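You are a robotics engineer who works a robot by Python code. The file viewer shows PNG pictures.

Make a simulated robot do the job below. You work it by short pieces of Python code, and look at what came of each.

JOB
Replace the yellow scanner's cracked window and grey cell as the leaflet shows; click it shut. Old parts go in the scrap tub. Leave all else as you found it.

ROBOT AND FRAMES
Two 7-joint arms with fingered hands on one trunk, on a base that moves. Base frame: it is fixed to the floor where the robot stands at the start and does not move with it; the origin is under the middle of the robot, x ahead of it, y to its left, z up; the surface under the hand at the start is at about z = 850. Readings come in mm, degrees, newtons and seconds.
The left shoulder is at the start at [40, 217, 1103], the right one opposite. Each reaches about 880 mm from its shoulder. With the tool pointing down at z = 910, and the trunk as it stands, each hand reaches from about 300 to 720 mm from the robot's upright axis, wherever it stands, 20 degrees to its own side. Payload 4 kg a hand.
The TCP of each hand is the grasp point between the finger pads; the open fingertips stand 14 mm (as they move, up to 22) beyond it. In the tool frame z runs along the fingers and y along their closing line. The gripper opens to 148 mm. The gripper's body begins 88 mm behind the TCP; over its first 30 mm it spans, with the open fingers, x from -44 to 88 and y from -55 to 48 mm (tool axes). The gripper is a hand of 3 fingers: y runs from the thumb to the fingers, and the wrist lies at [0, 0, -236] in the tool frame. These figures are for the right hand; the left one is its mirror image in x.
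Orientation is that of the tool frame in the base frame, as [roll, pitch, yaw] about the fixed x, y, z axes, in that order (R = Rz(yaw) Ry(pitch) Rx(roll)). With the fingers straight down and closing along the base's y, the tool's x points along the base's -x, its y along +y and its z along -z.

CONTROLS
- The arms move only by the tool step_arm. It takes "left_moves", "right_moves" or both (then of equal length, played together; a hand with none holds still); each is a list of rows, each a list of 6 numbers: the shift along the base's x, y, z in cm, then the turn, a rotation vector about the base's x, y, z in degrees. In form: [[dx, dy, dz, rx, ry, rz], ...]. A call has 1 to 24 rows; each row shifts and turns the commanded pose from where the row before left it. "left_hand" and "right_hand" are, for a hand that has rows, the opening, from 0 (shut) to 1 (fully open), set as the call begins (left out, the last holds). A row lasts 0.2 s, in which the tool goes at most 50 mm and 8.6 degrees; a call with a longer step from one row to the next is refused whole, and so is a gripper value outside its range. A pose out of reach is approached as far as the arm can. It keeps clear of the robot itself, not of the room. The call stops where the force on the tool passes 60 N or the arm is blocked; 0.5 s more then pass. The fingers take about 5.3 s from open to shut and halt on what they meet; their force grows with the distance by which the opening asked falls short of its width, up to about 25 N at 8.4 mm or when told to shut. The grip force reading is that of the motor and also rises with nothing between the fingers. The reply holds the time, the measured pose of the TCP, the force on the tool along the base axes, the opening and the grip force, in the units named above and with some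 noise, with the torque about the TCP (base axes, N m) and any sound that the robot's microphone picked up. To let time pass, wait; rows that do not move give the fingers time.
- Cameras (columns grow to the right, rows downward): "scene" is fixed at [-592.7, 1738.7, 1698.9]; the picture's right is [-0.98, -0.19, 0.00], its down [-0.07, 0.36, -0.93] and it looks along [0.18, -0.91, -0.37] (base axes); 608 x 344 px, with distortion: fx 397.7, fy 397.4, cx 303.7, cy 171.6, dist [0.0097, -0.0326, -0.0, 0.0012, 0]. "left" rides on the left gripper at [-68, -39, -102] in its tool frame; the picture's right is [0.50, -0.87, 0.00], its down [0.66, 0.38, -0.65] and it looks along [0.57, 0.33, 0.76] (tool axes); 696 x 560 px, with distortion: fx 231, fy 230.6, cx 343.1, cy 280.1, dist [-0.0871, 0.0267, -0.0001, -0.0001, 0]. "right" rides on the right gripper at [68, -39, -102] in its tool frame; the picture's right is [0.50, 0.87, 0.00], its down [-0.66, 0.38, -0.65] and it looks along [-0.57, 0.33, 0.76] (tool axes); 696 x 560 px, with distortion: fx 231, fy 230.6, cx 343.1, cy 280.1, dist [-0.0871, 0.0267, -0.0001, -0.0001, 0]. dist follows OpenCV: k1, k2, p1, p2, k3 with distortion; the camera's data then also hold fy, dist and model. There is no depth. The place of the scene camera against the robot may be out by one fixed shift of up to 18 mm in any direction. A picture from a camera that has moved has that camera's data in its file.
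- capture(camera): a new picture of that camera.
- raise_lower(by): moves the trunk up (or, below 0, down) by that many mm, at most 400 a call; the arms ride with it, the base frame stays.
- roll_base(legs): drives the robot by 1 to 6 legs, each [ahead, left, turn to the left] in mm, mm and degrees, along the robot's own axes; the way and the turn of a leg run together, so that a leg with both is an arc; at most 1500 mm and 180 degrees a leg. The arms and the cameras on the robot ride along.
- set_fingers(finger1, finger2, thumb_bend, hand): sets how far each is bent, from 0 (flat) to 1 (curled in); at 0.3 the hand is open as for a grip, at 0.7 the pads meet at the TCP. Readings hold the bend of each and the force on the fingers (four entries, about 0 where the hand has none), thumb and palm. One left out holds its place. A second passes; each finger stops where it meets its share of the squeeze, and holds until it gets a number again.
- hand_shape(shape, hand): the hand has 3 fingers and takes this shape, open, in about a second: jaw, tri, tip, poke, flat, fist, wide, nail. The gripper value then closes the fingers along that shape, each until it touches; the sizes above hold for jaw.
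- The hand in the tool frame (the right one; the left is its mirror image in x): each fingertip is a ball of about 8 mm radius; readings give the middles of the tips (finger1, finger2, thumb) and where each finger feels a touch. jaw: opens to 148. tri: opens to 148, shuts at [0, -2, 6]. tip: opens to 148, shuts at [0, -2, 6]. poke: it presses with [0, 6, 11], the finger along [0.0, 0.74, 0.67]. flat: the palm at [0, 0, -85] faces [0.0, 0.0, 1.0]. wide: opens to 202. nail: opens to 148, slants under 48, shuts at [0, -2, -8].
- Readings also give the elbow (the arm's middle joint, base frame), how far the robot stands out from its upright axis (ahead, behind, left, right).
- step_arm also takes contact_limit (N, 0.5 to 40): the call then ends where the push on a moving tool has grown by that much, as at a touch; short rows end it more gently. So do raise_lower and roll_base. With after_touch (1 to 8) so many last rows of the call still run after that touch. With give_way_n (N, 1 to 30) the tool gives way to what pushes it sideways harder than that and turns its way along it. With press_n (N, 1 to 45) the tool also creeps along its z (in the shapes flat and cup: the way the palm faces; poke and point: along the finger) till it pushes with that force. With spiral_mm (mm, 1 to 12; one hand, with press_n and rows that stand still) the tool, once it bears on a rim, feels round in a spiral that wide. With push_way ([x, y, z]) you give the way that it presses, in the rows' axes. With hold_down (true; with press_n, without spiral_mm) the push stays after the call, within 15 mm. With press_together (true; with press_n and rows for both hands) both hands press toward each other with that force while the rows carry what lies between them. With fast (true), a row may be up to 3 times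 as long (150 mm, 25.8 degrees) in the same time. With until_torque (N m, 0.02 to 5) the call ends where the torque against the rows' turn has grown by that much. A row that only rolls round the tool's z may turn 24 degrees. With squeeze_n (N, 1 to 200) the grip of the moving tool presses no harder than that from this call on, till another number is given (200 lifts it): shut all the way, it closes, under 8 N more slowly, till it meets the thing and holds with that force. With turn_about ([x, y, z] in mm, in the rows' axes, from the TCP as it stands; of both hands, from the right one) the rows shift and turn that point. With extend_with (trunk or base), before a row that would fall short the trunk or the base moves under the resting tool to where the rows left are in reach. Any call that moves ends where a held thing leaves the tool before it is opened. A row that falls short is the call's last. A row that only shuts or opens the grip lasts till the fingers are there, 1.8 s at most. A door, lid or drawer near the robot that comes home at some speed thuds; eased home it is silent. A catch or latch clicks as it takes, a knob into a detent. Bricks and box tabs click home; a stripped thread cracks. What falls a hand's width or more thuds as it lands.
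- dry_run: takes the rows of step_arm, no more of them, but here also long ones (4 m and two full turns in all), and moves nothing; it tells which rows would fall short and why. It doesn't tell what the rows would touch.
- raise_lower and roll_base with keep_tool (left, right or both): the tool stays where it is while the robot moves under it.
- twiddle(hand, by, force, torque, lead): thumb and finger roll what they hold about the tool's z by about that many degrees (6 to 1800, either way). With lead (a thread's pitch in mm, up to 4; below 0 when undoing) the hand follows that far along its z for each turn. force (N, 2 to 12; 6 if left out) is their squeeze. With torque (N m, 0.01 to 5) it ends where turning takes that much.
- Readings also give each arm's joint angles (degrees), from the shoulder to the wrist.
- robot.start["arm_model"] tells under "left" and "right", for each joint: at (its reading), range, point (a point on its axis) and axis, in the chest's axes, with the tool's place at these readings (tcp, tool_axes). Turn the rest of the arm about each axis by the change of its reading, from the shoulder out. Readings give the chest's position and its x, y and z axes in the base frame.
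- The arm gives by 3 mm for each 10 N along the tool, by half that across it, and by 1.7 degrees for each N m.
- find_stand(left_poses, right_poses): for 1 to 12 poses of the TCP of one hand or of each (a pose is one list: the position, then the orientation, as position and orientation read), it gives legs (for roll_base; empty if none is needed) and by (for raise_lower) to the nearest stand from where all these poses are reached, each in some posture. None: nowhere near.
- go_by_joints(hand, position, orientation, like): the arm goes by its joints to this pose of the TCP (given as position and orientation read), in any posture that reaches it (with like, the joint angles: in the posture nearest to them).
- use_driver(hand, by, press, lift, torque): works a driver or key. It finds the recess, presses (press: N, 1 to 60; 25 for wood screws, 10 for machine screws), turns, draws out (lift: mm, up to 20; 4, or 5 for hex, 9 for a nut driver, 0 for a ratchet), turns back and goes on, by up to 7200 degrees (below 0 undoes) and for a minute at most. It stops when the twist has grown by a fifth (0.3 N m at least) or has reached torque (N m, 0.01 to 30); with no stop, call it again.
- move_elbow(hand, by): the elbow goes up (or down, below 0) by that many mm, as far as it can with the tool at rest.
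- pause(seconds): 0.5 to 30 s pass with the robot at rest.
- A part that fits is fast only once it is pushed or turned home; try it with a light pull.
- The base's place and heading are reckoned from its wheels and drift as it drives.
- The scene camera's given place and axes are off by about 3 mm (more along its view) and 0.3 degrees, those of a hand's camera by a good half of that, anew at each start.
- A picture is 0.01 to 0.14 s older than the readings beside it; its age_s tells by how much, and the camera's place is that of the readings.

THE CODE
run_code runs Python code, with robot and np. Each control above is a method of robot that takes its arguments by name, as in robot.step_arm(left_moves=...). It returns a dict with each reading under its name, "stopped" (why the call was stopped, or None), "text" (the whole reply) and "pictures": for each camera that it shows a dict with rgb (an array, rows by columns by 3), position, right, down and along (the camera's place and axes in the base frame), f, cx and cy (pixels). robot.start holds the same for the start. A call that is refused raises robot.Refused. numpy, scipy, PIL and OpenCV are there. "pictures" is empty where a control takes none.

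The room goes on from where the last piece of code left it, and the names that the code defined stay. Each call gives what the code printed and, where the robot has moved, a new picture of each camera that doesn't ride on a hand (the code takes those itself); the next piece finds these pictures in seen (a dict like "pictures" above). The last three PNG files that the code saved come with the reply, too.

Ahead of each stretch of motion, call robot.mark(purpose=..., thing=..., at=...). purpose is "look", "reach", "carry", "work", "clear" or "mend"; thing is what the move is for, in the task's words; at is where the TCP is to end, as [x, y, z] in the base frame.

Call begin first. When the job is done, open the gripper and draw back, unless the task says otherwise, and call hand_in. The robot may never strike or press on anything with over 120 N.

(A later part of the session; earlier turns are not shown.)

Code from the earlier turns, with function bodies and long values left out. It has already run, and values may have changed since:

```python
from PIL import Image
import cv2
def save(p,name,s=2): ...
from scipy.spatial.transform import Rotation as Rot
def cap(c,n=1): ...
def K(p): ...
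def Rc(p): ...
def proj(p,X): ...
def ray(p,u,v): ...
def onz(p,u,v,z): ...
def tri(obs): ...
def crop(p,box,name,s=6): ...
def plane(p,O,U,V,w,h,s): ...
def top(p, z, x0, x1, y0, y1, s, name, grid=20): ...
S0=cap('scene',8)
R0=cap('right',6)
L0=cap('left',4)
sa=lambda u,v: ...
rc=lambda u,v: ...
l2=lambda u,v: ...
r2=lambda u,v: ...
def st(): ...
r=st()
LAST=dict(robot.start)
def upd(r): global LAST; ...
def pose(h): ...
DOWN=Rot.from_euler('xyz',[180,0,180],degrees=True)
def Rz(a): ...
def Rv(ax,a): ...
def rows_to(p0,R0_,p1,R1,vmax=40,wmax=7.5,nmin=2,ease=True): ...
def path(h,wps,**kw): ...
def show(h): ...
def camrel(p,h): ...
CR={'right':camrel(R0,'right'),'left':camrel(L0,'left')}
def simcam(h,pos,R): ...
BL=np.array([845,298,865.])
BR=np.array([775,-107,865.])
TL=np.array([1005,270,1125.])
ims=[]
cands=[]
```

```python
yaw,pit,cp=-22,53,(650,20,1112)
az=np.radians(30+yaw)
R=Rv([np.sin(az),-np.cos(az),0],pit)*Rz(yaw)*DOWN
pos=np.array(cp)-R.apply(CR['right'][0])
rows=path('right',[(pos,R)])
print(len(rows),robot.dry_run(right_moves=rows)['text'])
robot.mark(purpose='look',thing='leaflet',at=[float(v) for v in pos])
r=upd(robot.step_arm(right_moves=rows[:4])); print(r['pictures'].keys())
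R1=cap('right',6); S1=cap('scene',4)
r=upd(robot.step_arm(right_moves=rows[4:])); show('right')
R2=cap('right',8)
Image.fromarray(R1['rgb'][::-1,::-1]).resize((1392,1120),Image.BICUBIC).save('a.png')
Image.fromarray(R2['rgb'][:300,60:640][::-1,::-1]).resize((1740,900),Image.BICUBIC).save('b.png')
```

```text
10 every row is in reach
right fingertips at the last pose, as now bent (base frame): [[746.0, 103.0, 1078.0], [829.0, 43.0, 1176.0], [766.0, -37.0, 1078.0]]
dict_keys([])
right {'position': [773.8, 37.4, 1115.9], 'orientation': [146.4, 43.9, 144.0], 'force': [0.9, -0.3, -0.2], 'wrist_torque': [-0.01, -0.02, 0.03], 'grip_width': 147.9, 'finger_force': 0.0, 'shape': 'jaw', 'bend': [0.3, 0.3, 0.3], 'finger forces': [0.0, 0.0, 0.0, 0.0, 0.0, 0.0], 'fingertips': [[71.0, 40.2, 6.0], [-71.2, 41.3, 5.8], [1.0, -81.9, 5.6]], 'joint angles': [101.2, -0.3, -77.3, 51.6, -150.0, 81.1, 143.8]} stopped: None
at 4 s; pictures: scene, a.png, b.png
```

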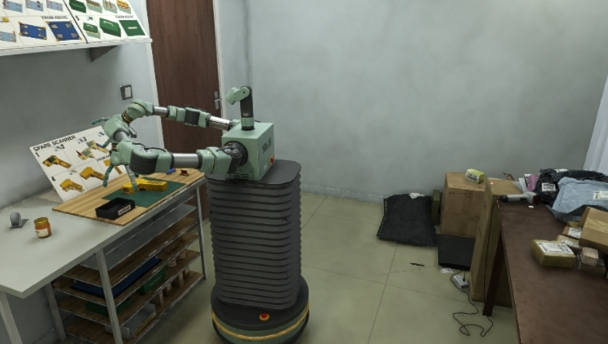

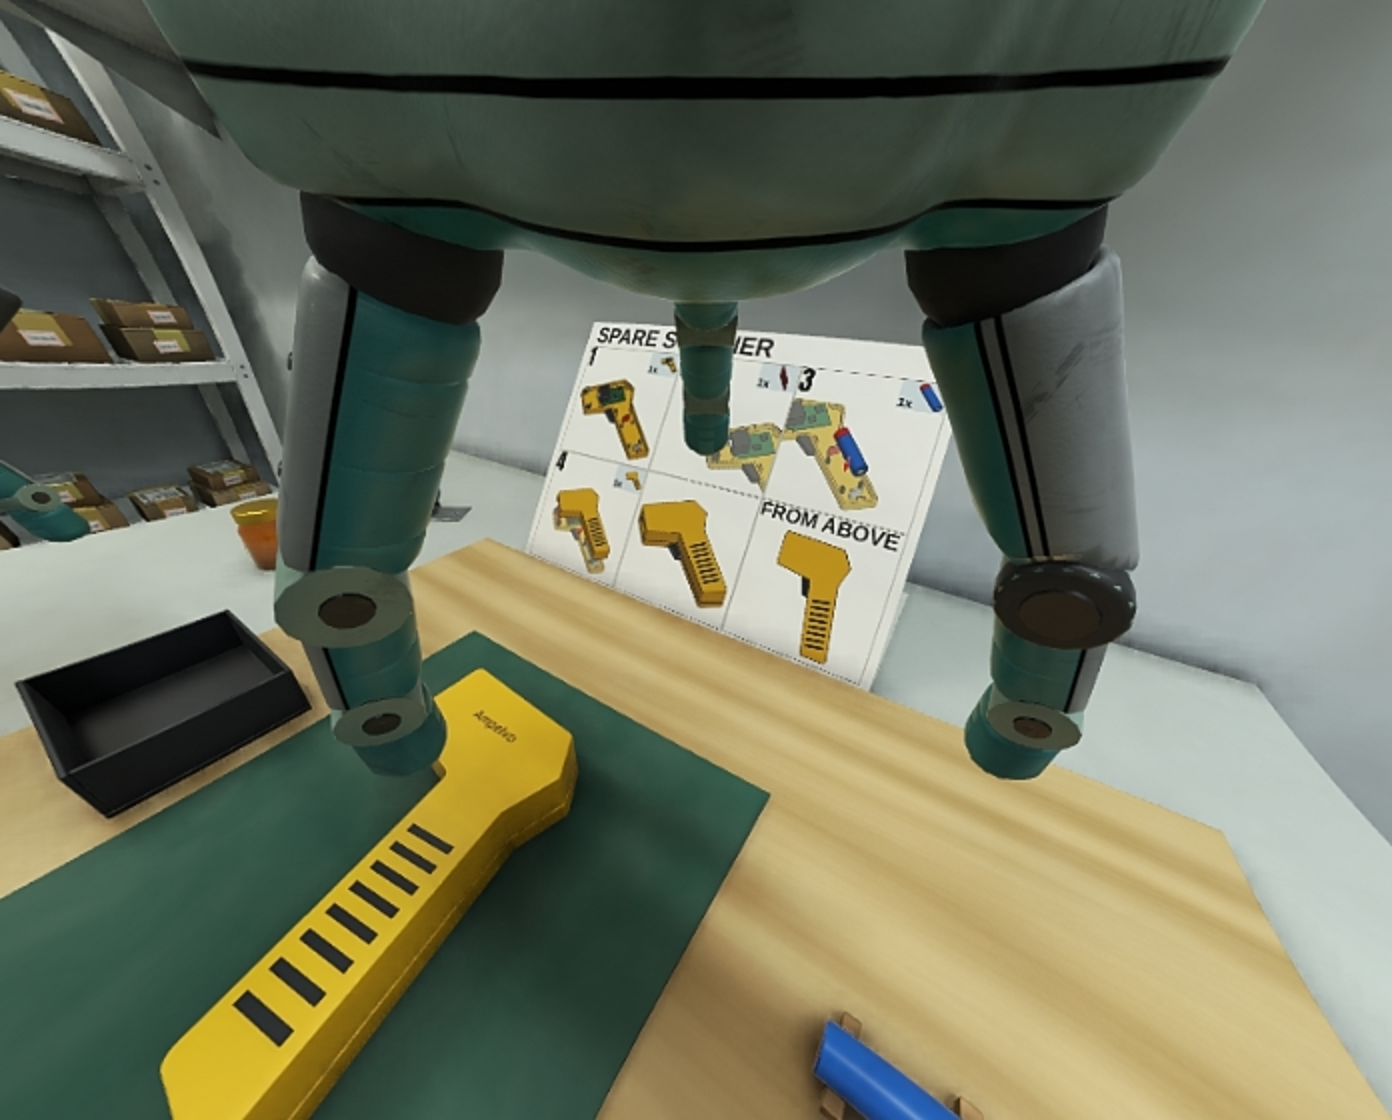

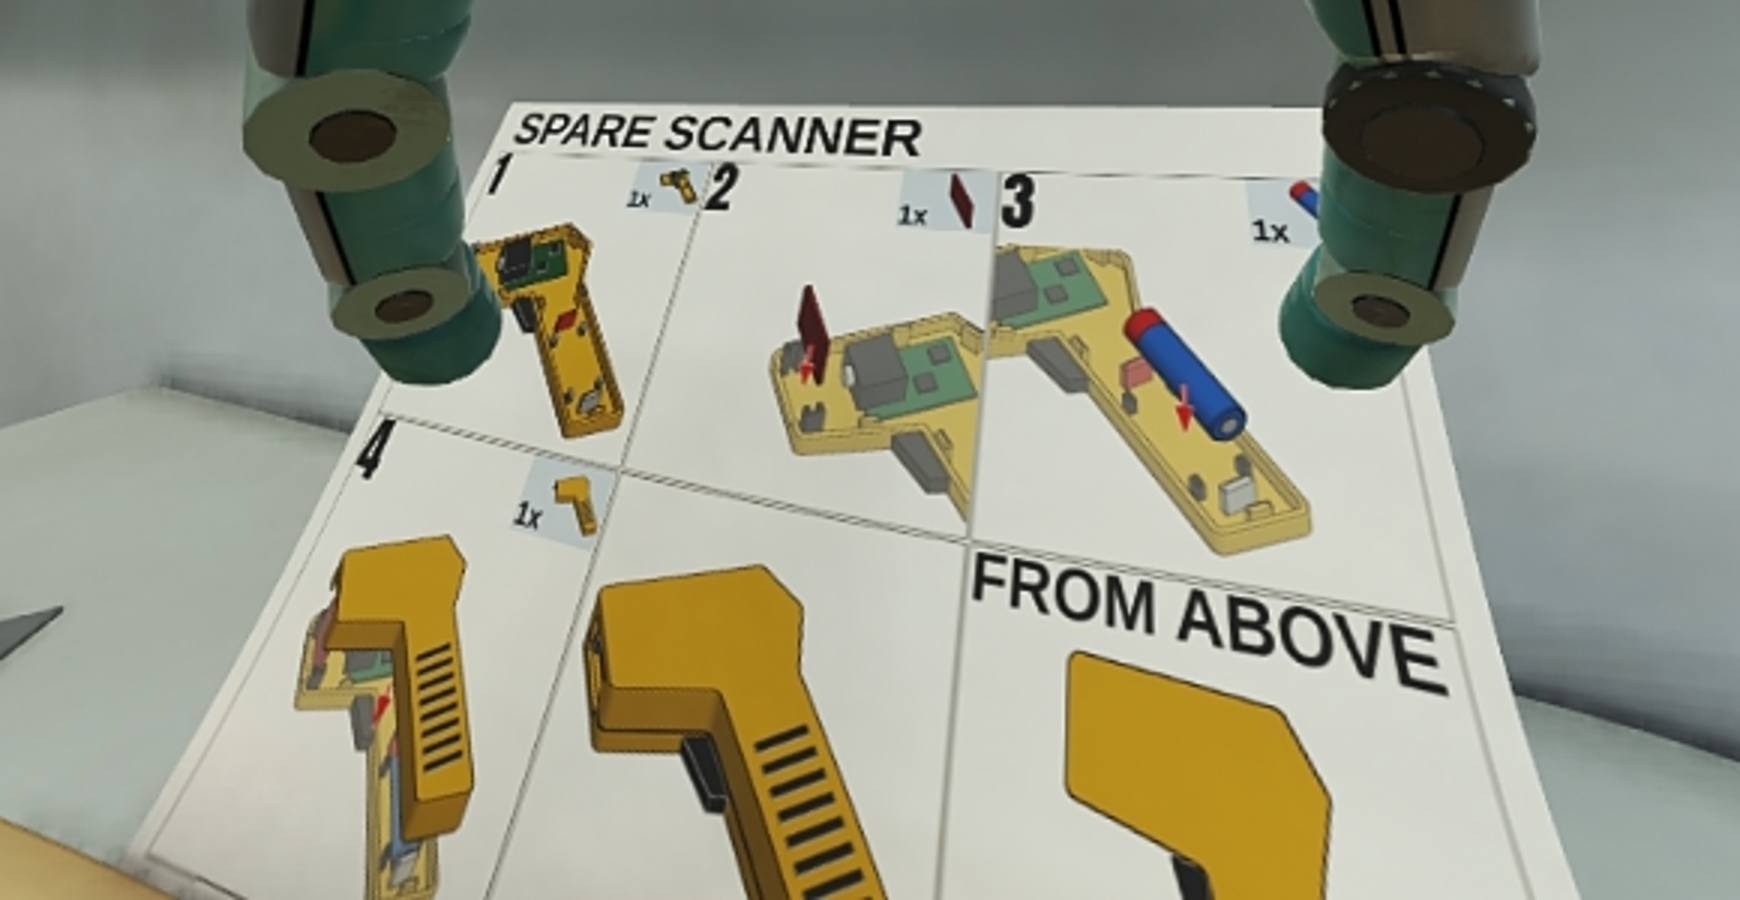

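```python
im=Image.fromarray(R2['rgb'][:300,60:640][::-1,::-1])
im.crop((245,70,445,195)).resize((1600,1000),Image.BICUBIC).save('a.png')
im.crop((90,65,290,300)).resize((1200,1410),Image.BICUBIC).save('b.png')
crop(R1,(380,0,640,250),'c.png',5)
```

```text
at 4 s; pictures: a.png, b.png, c.png
```

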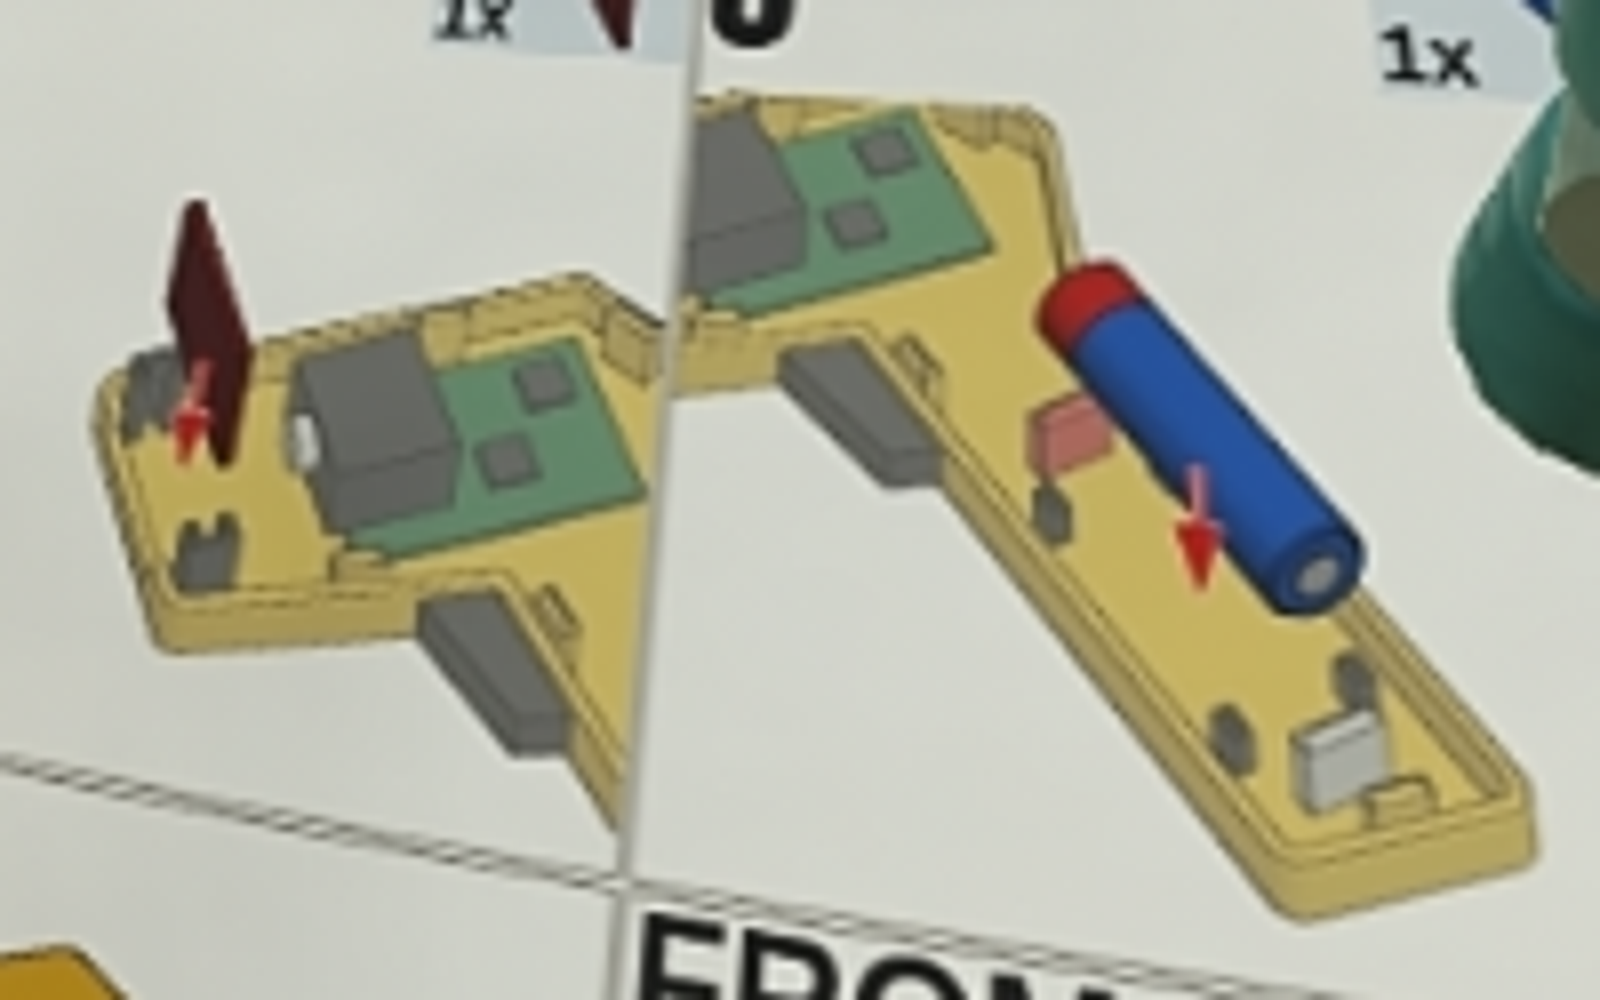

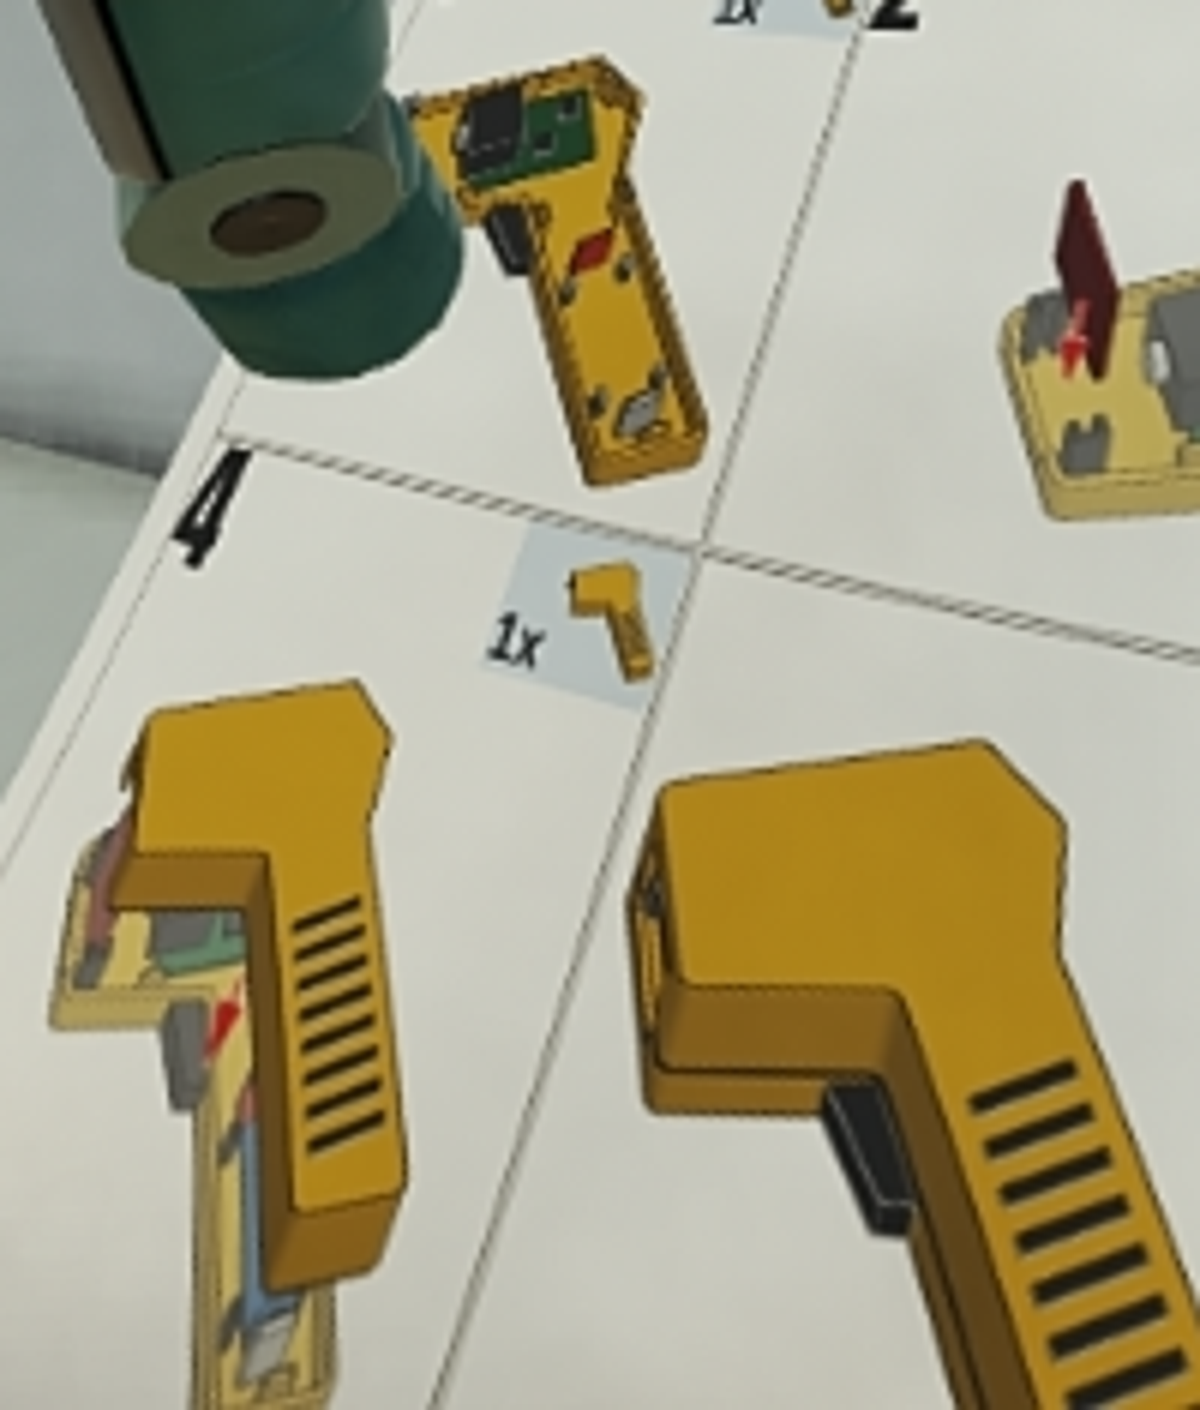

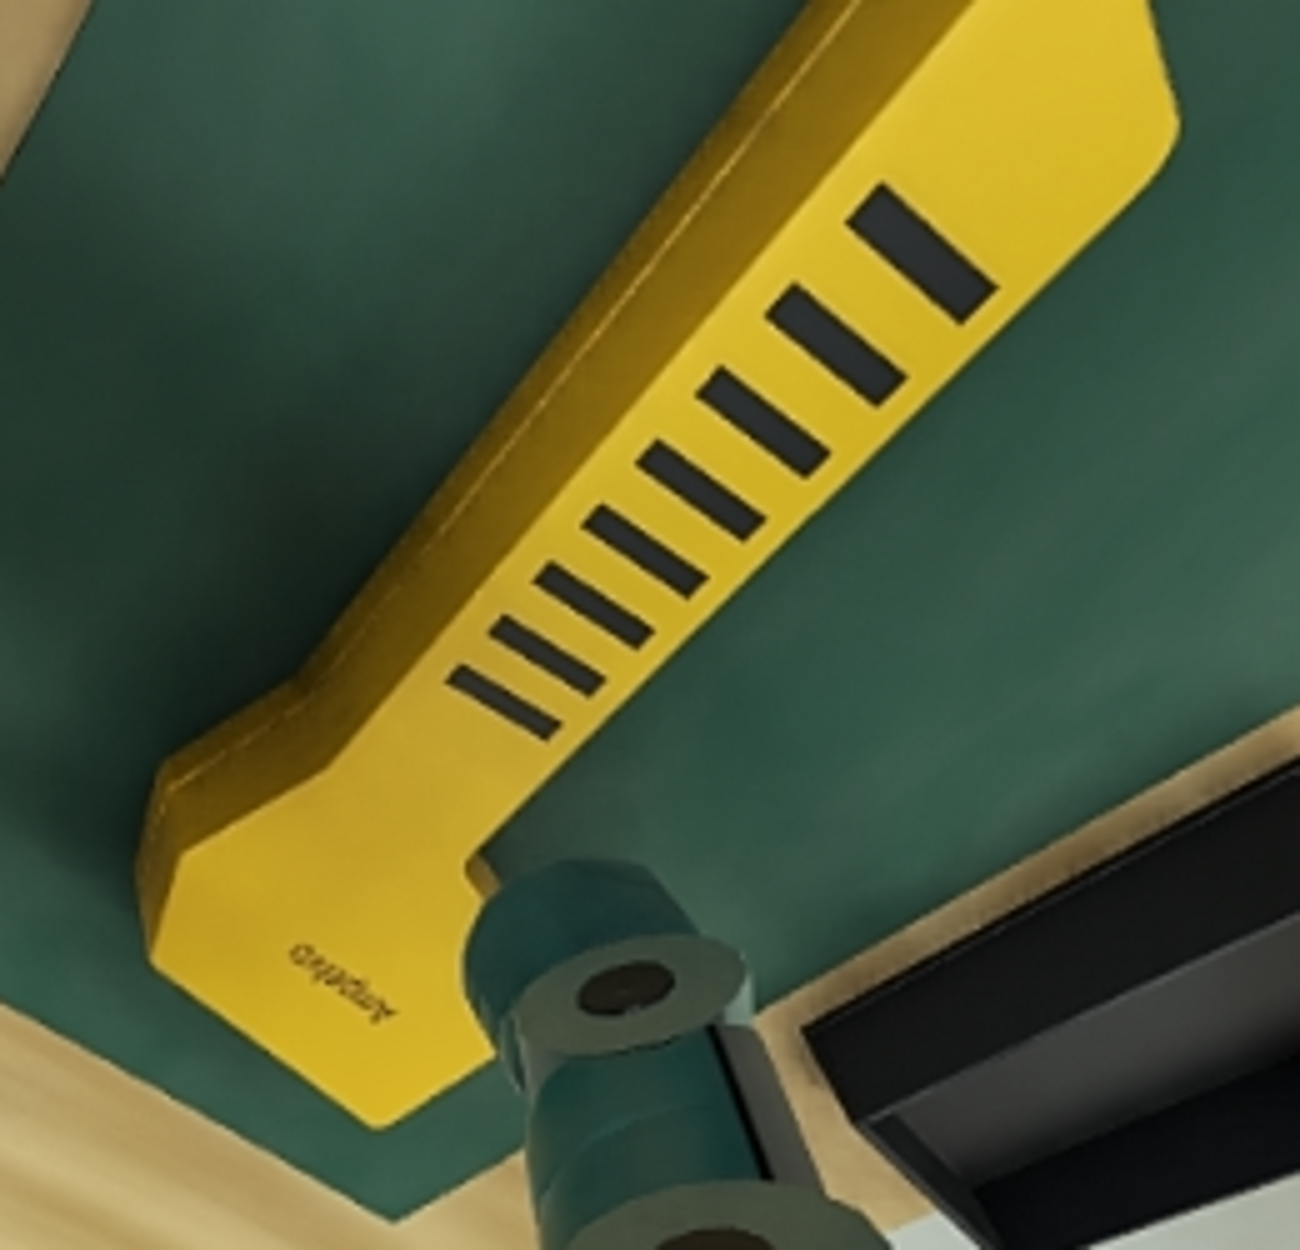

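```python
c1=lambda u,v:(R1,(u+.5)/5+380-.5,(v+.5)/5-.5)
f1=lambda u,v:(R1,695-((u+.5)/2-.5),559-((v+.5)/2-.5))
print('mat far left',tri([c1(393,1222),rc(940,686)]))
print('mat far right',tri([f1(770,794),rc(355,383)]))
print('board far right',tri([f1(1222,831),r2(218,532)]))
print('stripe',tri([c1(883,181),rc(1110,208)]),tri([c1(962,326),rc(1163,265)]),tri([c1(548,741),rc(982,424)]))
print('nose',tri([c1(378,1132),rc(907,640)]))
def sweep(pa,pb,xr,yr,zs,s=2):
    out=[]
    for z in zs:
        A=[plane(p,[xr[1],yr[1],z],[0,-1,0],[-1,0,0],yr[1]-yr[0],xr[1]-xr[0],s).astype(np.float32).mean(2) for p in (pa,pb)]
        out.append(np.corrcoef(A[0].ravel(),A[1].ravel())[0,1])
    return zs[int(np.argmax(out))],max(out)
print(sweep(R0,R1,(455,560),(78,115),np.arange(880,920,.25)))
a=top(R0,900,420,660,30,200,4,'a.png',10); b=top(R1,900,420,660,30,200,4,'a.png',10)
Image.fromarray(np.hstack([a,b])).save('a.png')
crop(L0,(570,0,696,100),'b.png',8)
```

```text
mat far left (array([707.7, 244.9, 859.3]), [array([0., 0.]), array([ 0., -0.])])
mat far right (array([658.3, -53.4, 858.4]), [array([-0.1,  0. ]), array([ 0.1, -0. ])])
board far right (array([ 740.8, -331.8,  860.1]), [array([-0.3,  0.1]), array([ 0.3, -0.1])])
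stripe (array([463.6,  82.8, 896.4]), [array([0.4, 0.1]), array([-0.2, -0.1])]) (array([468.4, 107.4, 900.2]), [array([-1.3, -0.1]), array([0.6, 0.3])]) (array([537.6, 104.1, 902.8]), [array([-1. , -0.3]), array([0.7, 0.3])])
nose (array([646. , 166.6, 895. ]), [array([-0.4, -0.2]), array([0.3, 0.1])])
(np.float64(898.75), np.float64(0.8787005583053742))
at 4 s; pictures: a.png, b.png
```

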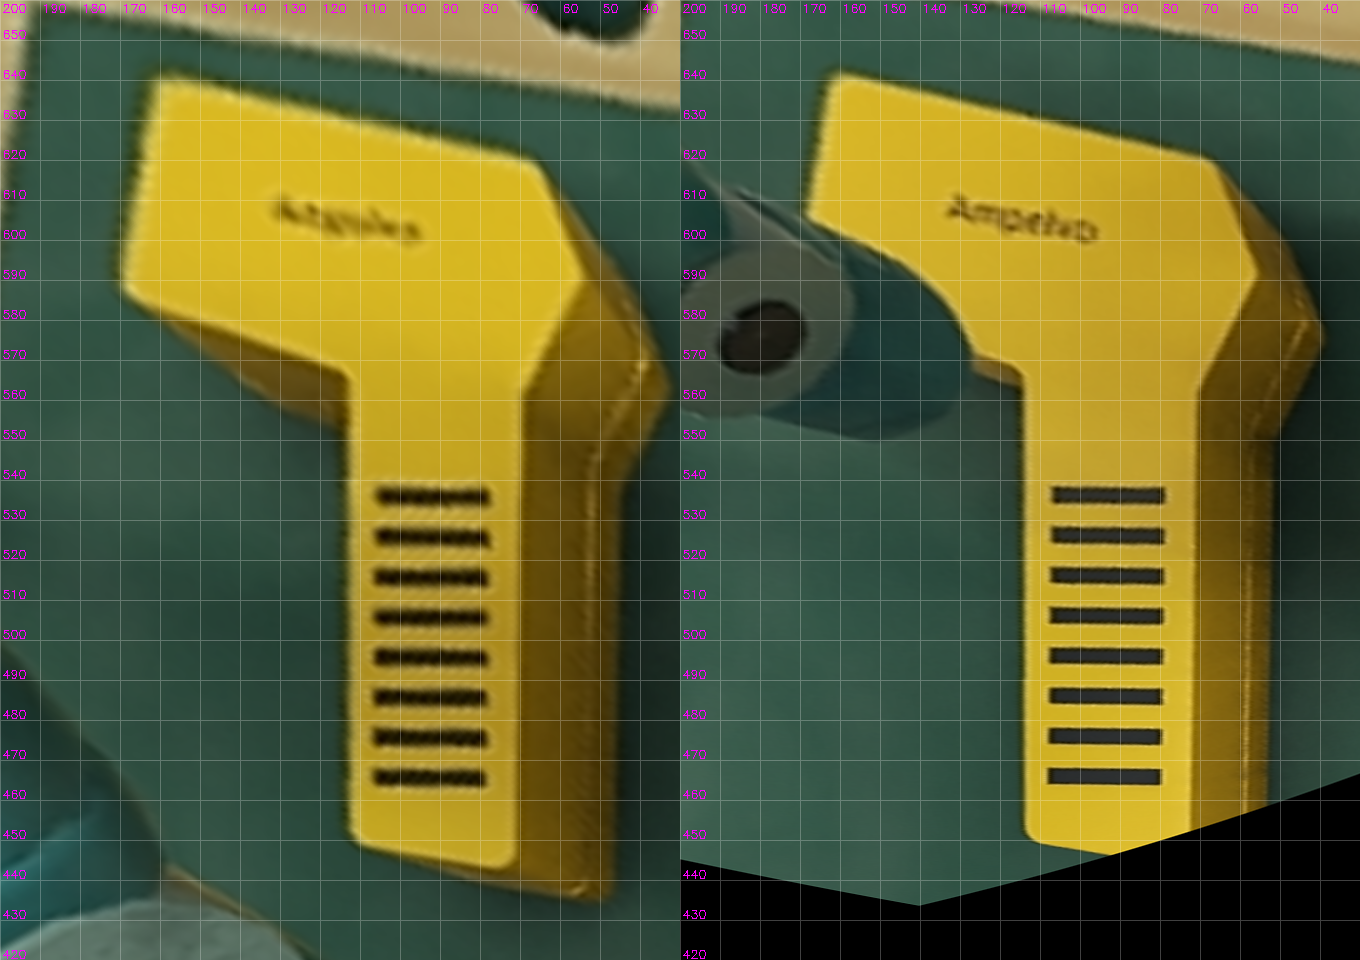

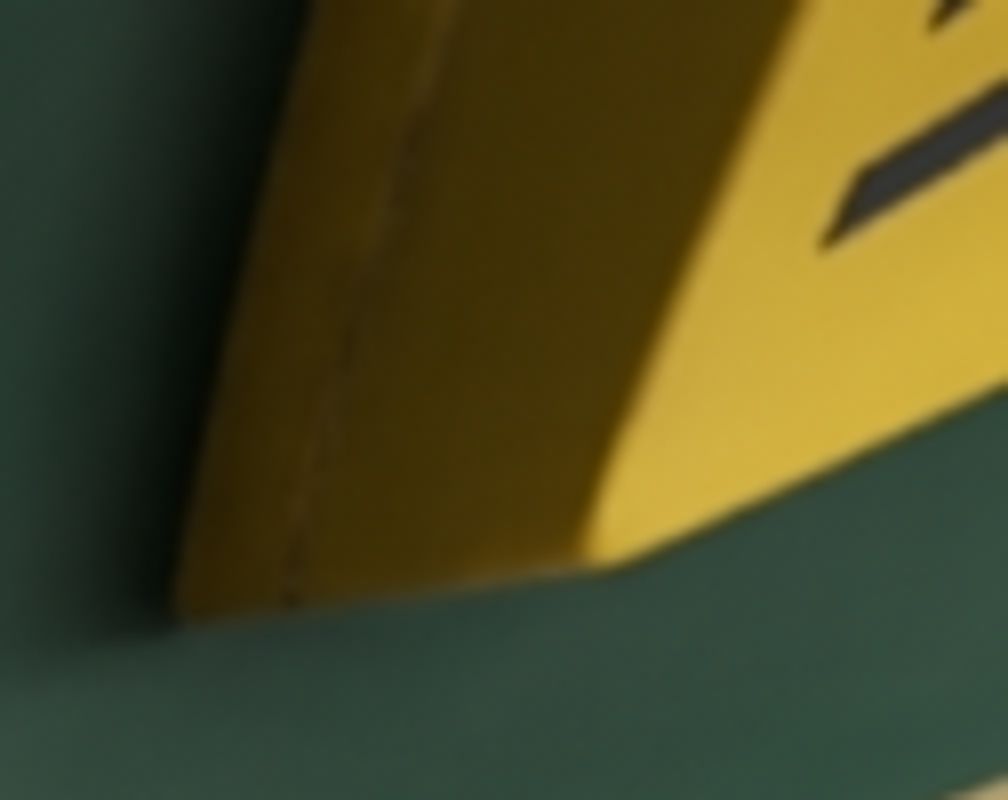

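```python
def mark(purpose,thing,at): robot.mark(purpose=purpose,thing=thing,at=[float(v) for v in at])
def go(h,wps,grip=None,vmax=40,wmax=7.5,nmin=2,ease=True,extra=0,quiet=False,**kw):
    rows=path(h,wps,vmax=vmax,wmax=wmax,nmin=nmin,ease=ease)+[[0]*6]*extra
    return run(h,rows,grip,quiet,**kw)
def run(h,rows,grip=None,quiet=False,**kw):
    rows=[[float(v) for v in x] for x in rows]
    a={h+'_moves':rows}
    if grip is not None: a[h+'_hand']=grip
    r=upd(robot.step_arm(**a,**kw))
    if not quiet: rep(r,h)
    return r
def rep(r,h):
    o='left' if h=='right' else 'right'
    print(' | '.join(l.replace(h+'_','') for l in r['text'].split('\n') if not l.startswith((o+'_','stands','chest axes','trunk','robot x'))))
RC=Rz(-0.7)*DOWN
tgt=[515,102.2,950]
print(robot.dry_run(right_moves=path('right',[(tgt,RC)]))['text'])
mark('reach',"scanner's cover",[515,102.2,900])
r=go('right',[(tgt,RC)],grip=0.595)
R3=cap('right',6)
def flip(p,name,box=(0,0,696,560),s=2):
    im=Image.fromarray(p['rgb']).crop(box).rotate(180); im.resize((im.width*s,im.height*s),Image.BICUBIC).save(name)
flip(R3,'b.png')
print(sweep(R0,R3,(455,560),(78,115),np.arange(880,920,.25)),sweep(R1,R3,(455,560),(78,115),np.arange(880,920,.25)))
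a=top(R3,899,420,660,30,200,5,'a.png',10)
```

```text
every row is in reach
right fingertips at the last pose, as now bent (base frame): [[447.0, 143.0, 943.0], [589.0, 141.0, 943.0], [516.0, 19.0, 943.0]]
time_s: 6.4 | position: [520.2, 99.6, 947.9] | orientation: [-179.9, -0.1, 179.2] | force: [-0.2, 0.2, 0.0] | wrist_torque: [0.0, 0.0, 0.01] | grip_width: 87.5 | finger_force: 0.0 | shape: jaw | bend: [0.46, 0.46, 0.46] | finger forces: [0.0, 0.1, 0.1, 0.0, 0.0, 0.1] | fingertips: [[45.5, 26.1, 6.9], [-45.2, 25.7, 6.8], [0.0, -51.9, 6.5]] | joint angles: [98.3, -5.1, -87.0, 65.5, -122.8, 117.2, 122.6] | elbow: [396.1, -152.4, 1159.5] | right joints allow a turn about the tool's z of: [70.0, -290.0] | chest position: [5.2, 2.9, 1102.6]
(np.float64(902.0), np.float64(0.8428081387456998)) (np.float64(894.0), np.float64(0.6485821340585445))
at 6 s; pictures: scene, b.png, a.png
```

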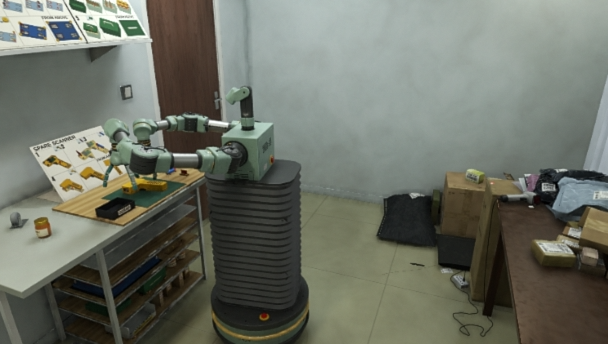

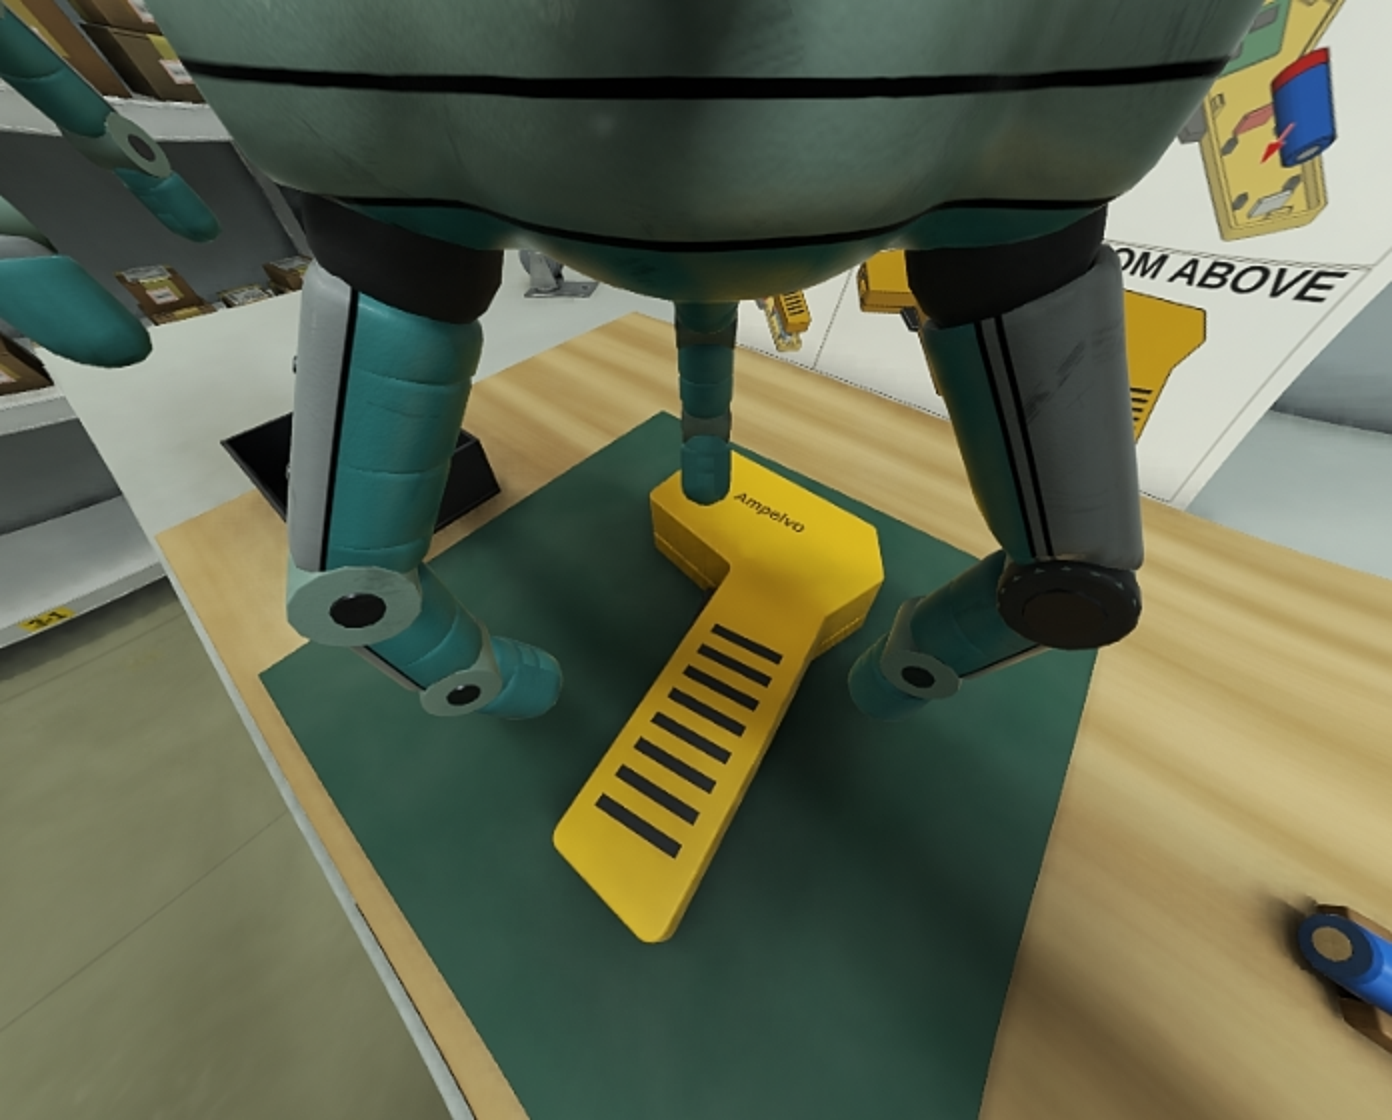

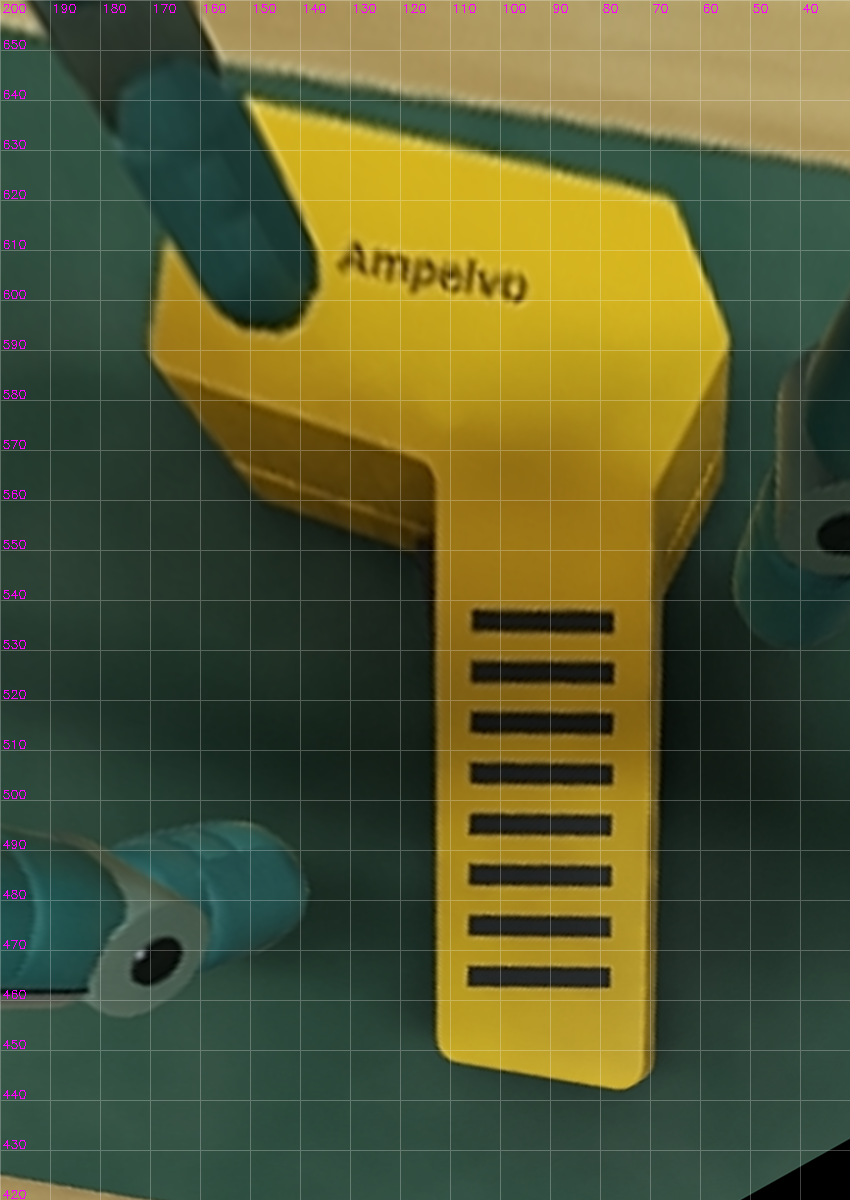

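```python
def cap(c,n=1):
    ps=[robot.capture(camera=c)['pictures'][c] for i in range(n)]
    p=dict(ps[-1]); p['rgb']=np.clip(np.mean([q['rgb'].astype(float) for q in ps],0)+.5,0,255).astype(np.uint8)
    for k in ('position','right','down','along'): p[k]=np.mean([q[k] for q in ps],0)
    p['sd']=np.std([q['position'] for q in ps],0)
    if c in CR:
        t,A=CR[c]; R=Rot.from_matrix(Rc(p).T@A); p['R']=R; p['tcp']=p['position']-R.apply(t)
    return p
q=cap('right',4); print(q['tcp'],q['sd'],q['R'].as_euler('xyz',degrees=True))
r=go('right',[([515,101.7,894.5],RC)],vmax=18,extra=1)
```

```text
[520.4  98.7 948.2] [0. 0. 0.] [180.    0.  179.2]
time_s: 7.7 | position: [512.7, 103.5, 895.9] | orientation: [-180.0, 0.0, 179.2] | force: [0.3, -0.7, -0.1] | wrist_torque: [0.02, -0.01, 0.03] | grip_width: 87.5 | finger_force: 0.1 | shape: jaw | bend: [0.46, 0.46, 0.46] | finger forces: [0.0, 0.2, 0.0, 0.0, 0.0, 0.0] | fingertips: [[45.5, 26.1, 6.9], [-45.2, 25.7, 6.8], [0.0, -51.9, 6.5]] | joint angles: [92.7, -4.7, -88.0, 68.8, -125.4, 112.9, 127.3] | elbow: [401.4, -158.5, 1123.9] | right joints allow a turn about the tool's z of: [60.0, -300.0] | chest position: [5.2, 2.9, 1102.6]
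at 8 s; pictures: scene
```

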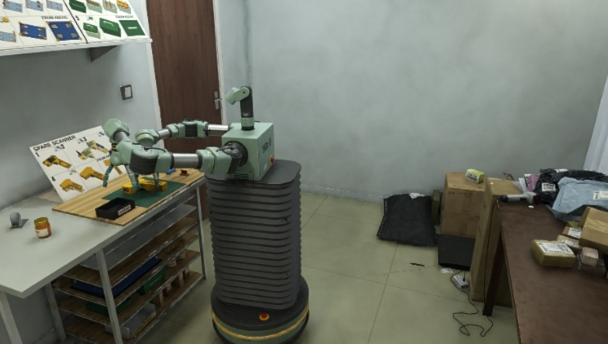

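```python
R4=cap('right',8); print(R4['tcp'],R4['sd'])
flip(R4,'b.png')
a=top(R3,901,420,660,30,200,4,'a.png',10); b=top(R4,901,420,660,30,200,4,'a.png',10)
Image.fromarray(np.hstack([a,b])).save('a.png')
S4=cap('scene',6); L4=cap('left',4)
```

```text
[514.7 102.7 894.6] [0. 0. 0.]
at 8 s; pictures: b.png, a.png
```

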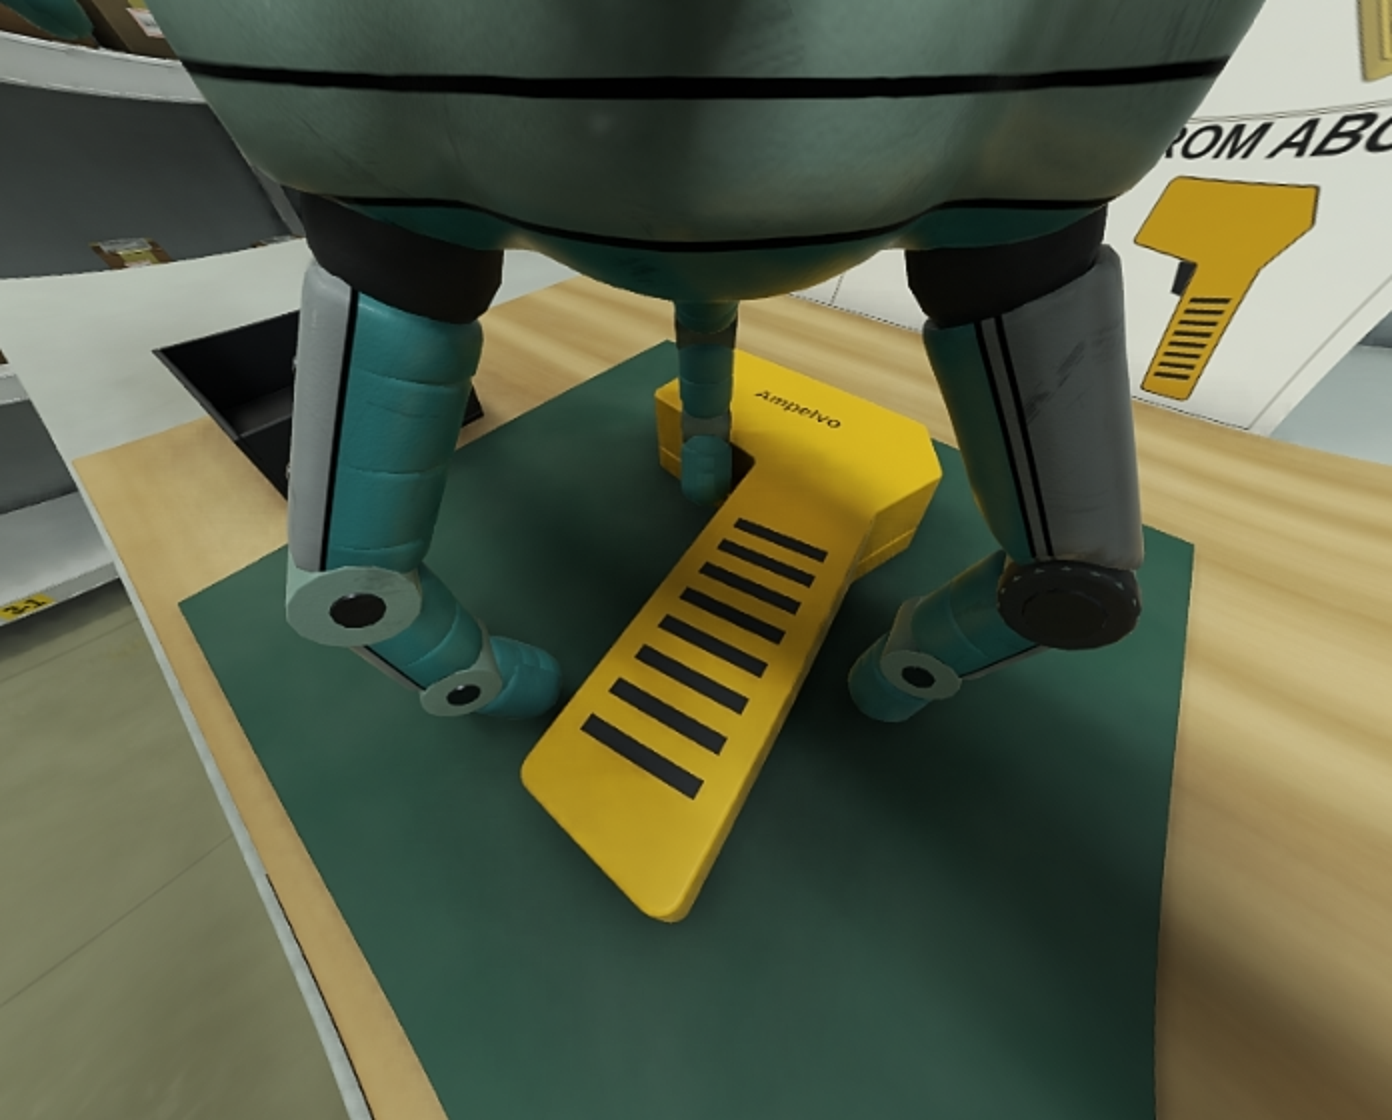

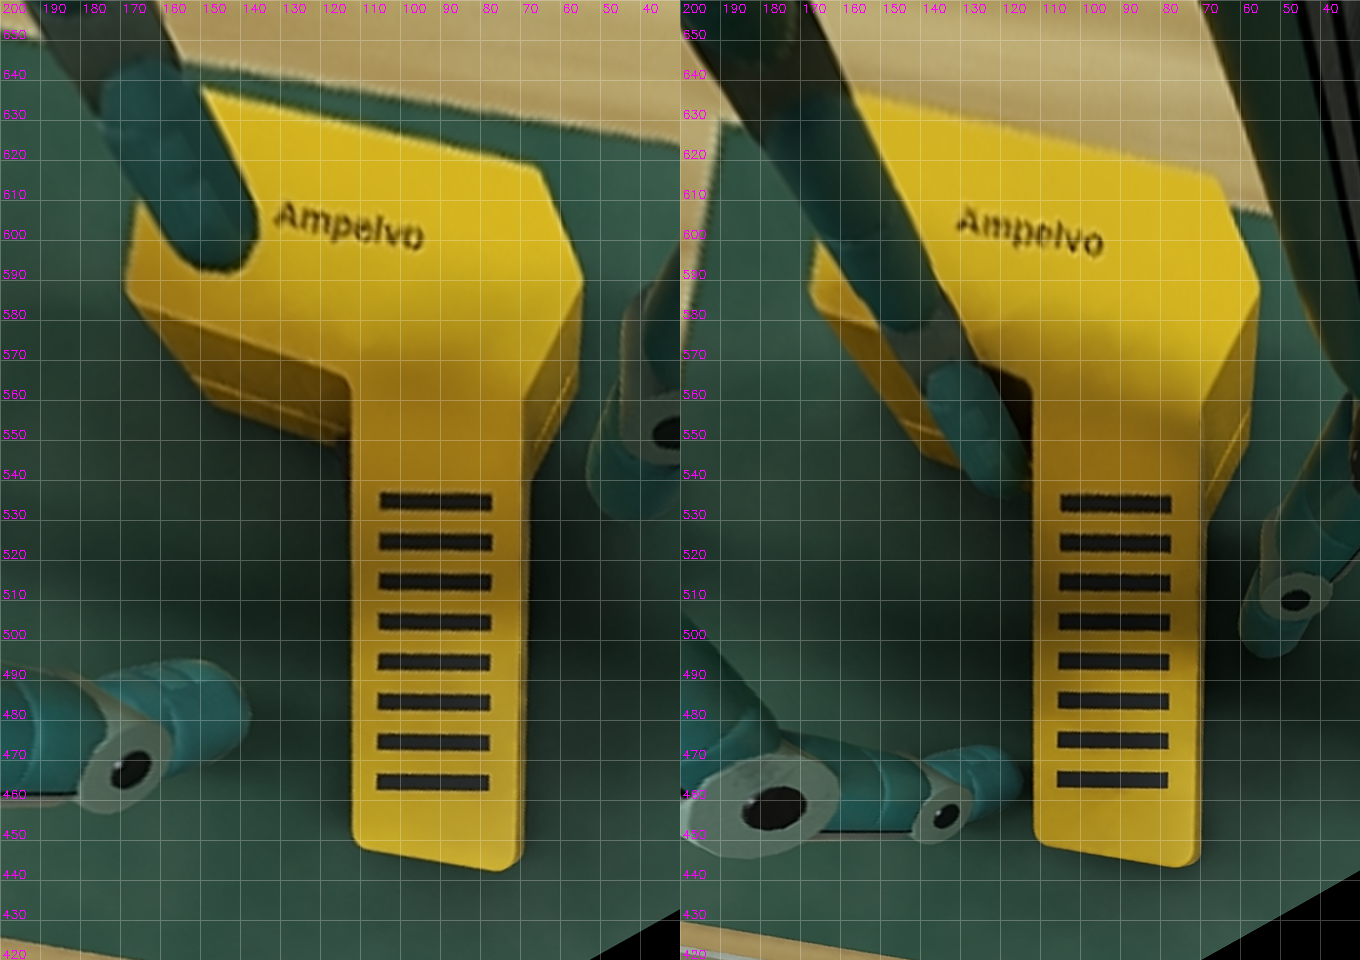

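```python
r=run('right',[[0,-.1,0,0,0,0]]+[[0]*6]*7,grip=0,squeeze_n=20)
R5=cap('right',6); print(R5['tcp'],R5['R'].as_euler('xyz',degrees=True))
flip(R5,'b.png')
```

```text
time_s: 13.4 | position: [514.2, 102.3, 894.6] | orientation: [180.0, 0.0, 179.2] | force: [0.0, -0.6, 0.8] | mean force: [-0.06, 0.08, -0.09] | wrist_torque: [-0.04, -0.04, -0.02] | grip_width: 44.9 | finger_force: 20.0 | shape: jaw | bend: [0.67, 0.74, 0.5] | finger forces: [0.0, 24.4, 0.0, 0.0, 19.1, 0.0] | fingertips: [[15.6, 7.9, 1.1], [6.2, 8.7, 0.7], [0.3, -44.4, 5.7]] | touch: [-, [7.3, 5.0, 2.1], [0.9, -38.5, 6.5]] | joint angles: [92.6, -4.5, -88.1, 69.1, -125.4, 112.9, 127.5] | elbow: [402.7, -156.1, 1118.2] | right joints allow a turn about the tool's z of: [60.0, -300.0] | chest position: [5.2, 3.0, 1102.6]
[513.5 101.4 894.8] [-179.9    0.1  179.1]
at 13 s; pictures: scene, b.png
```

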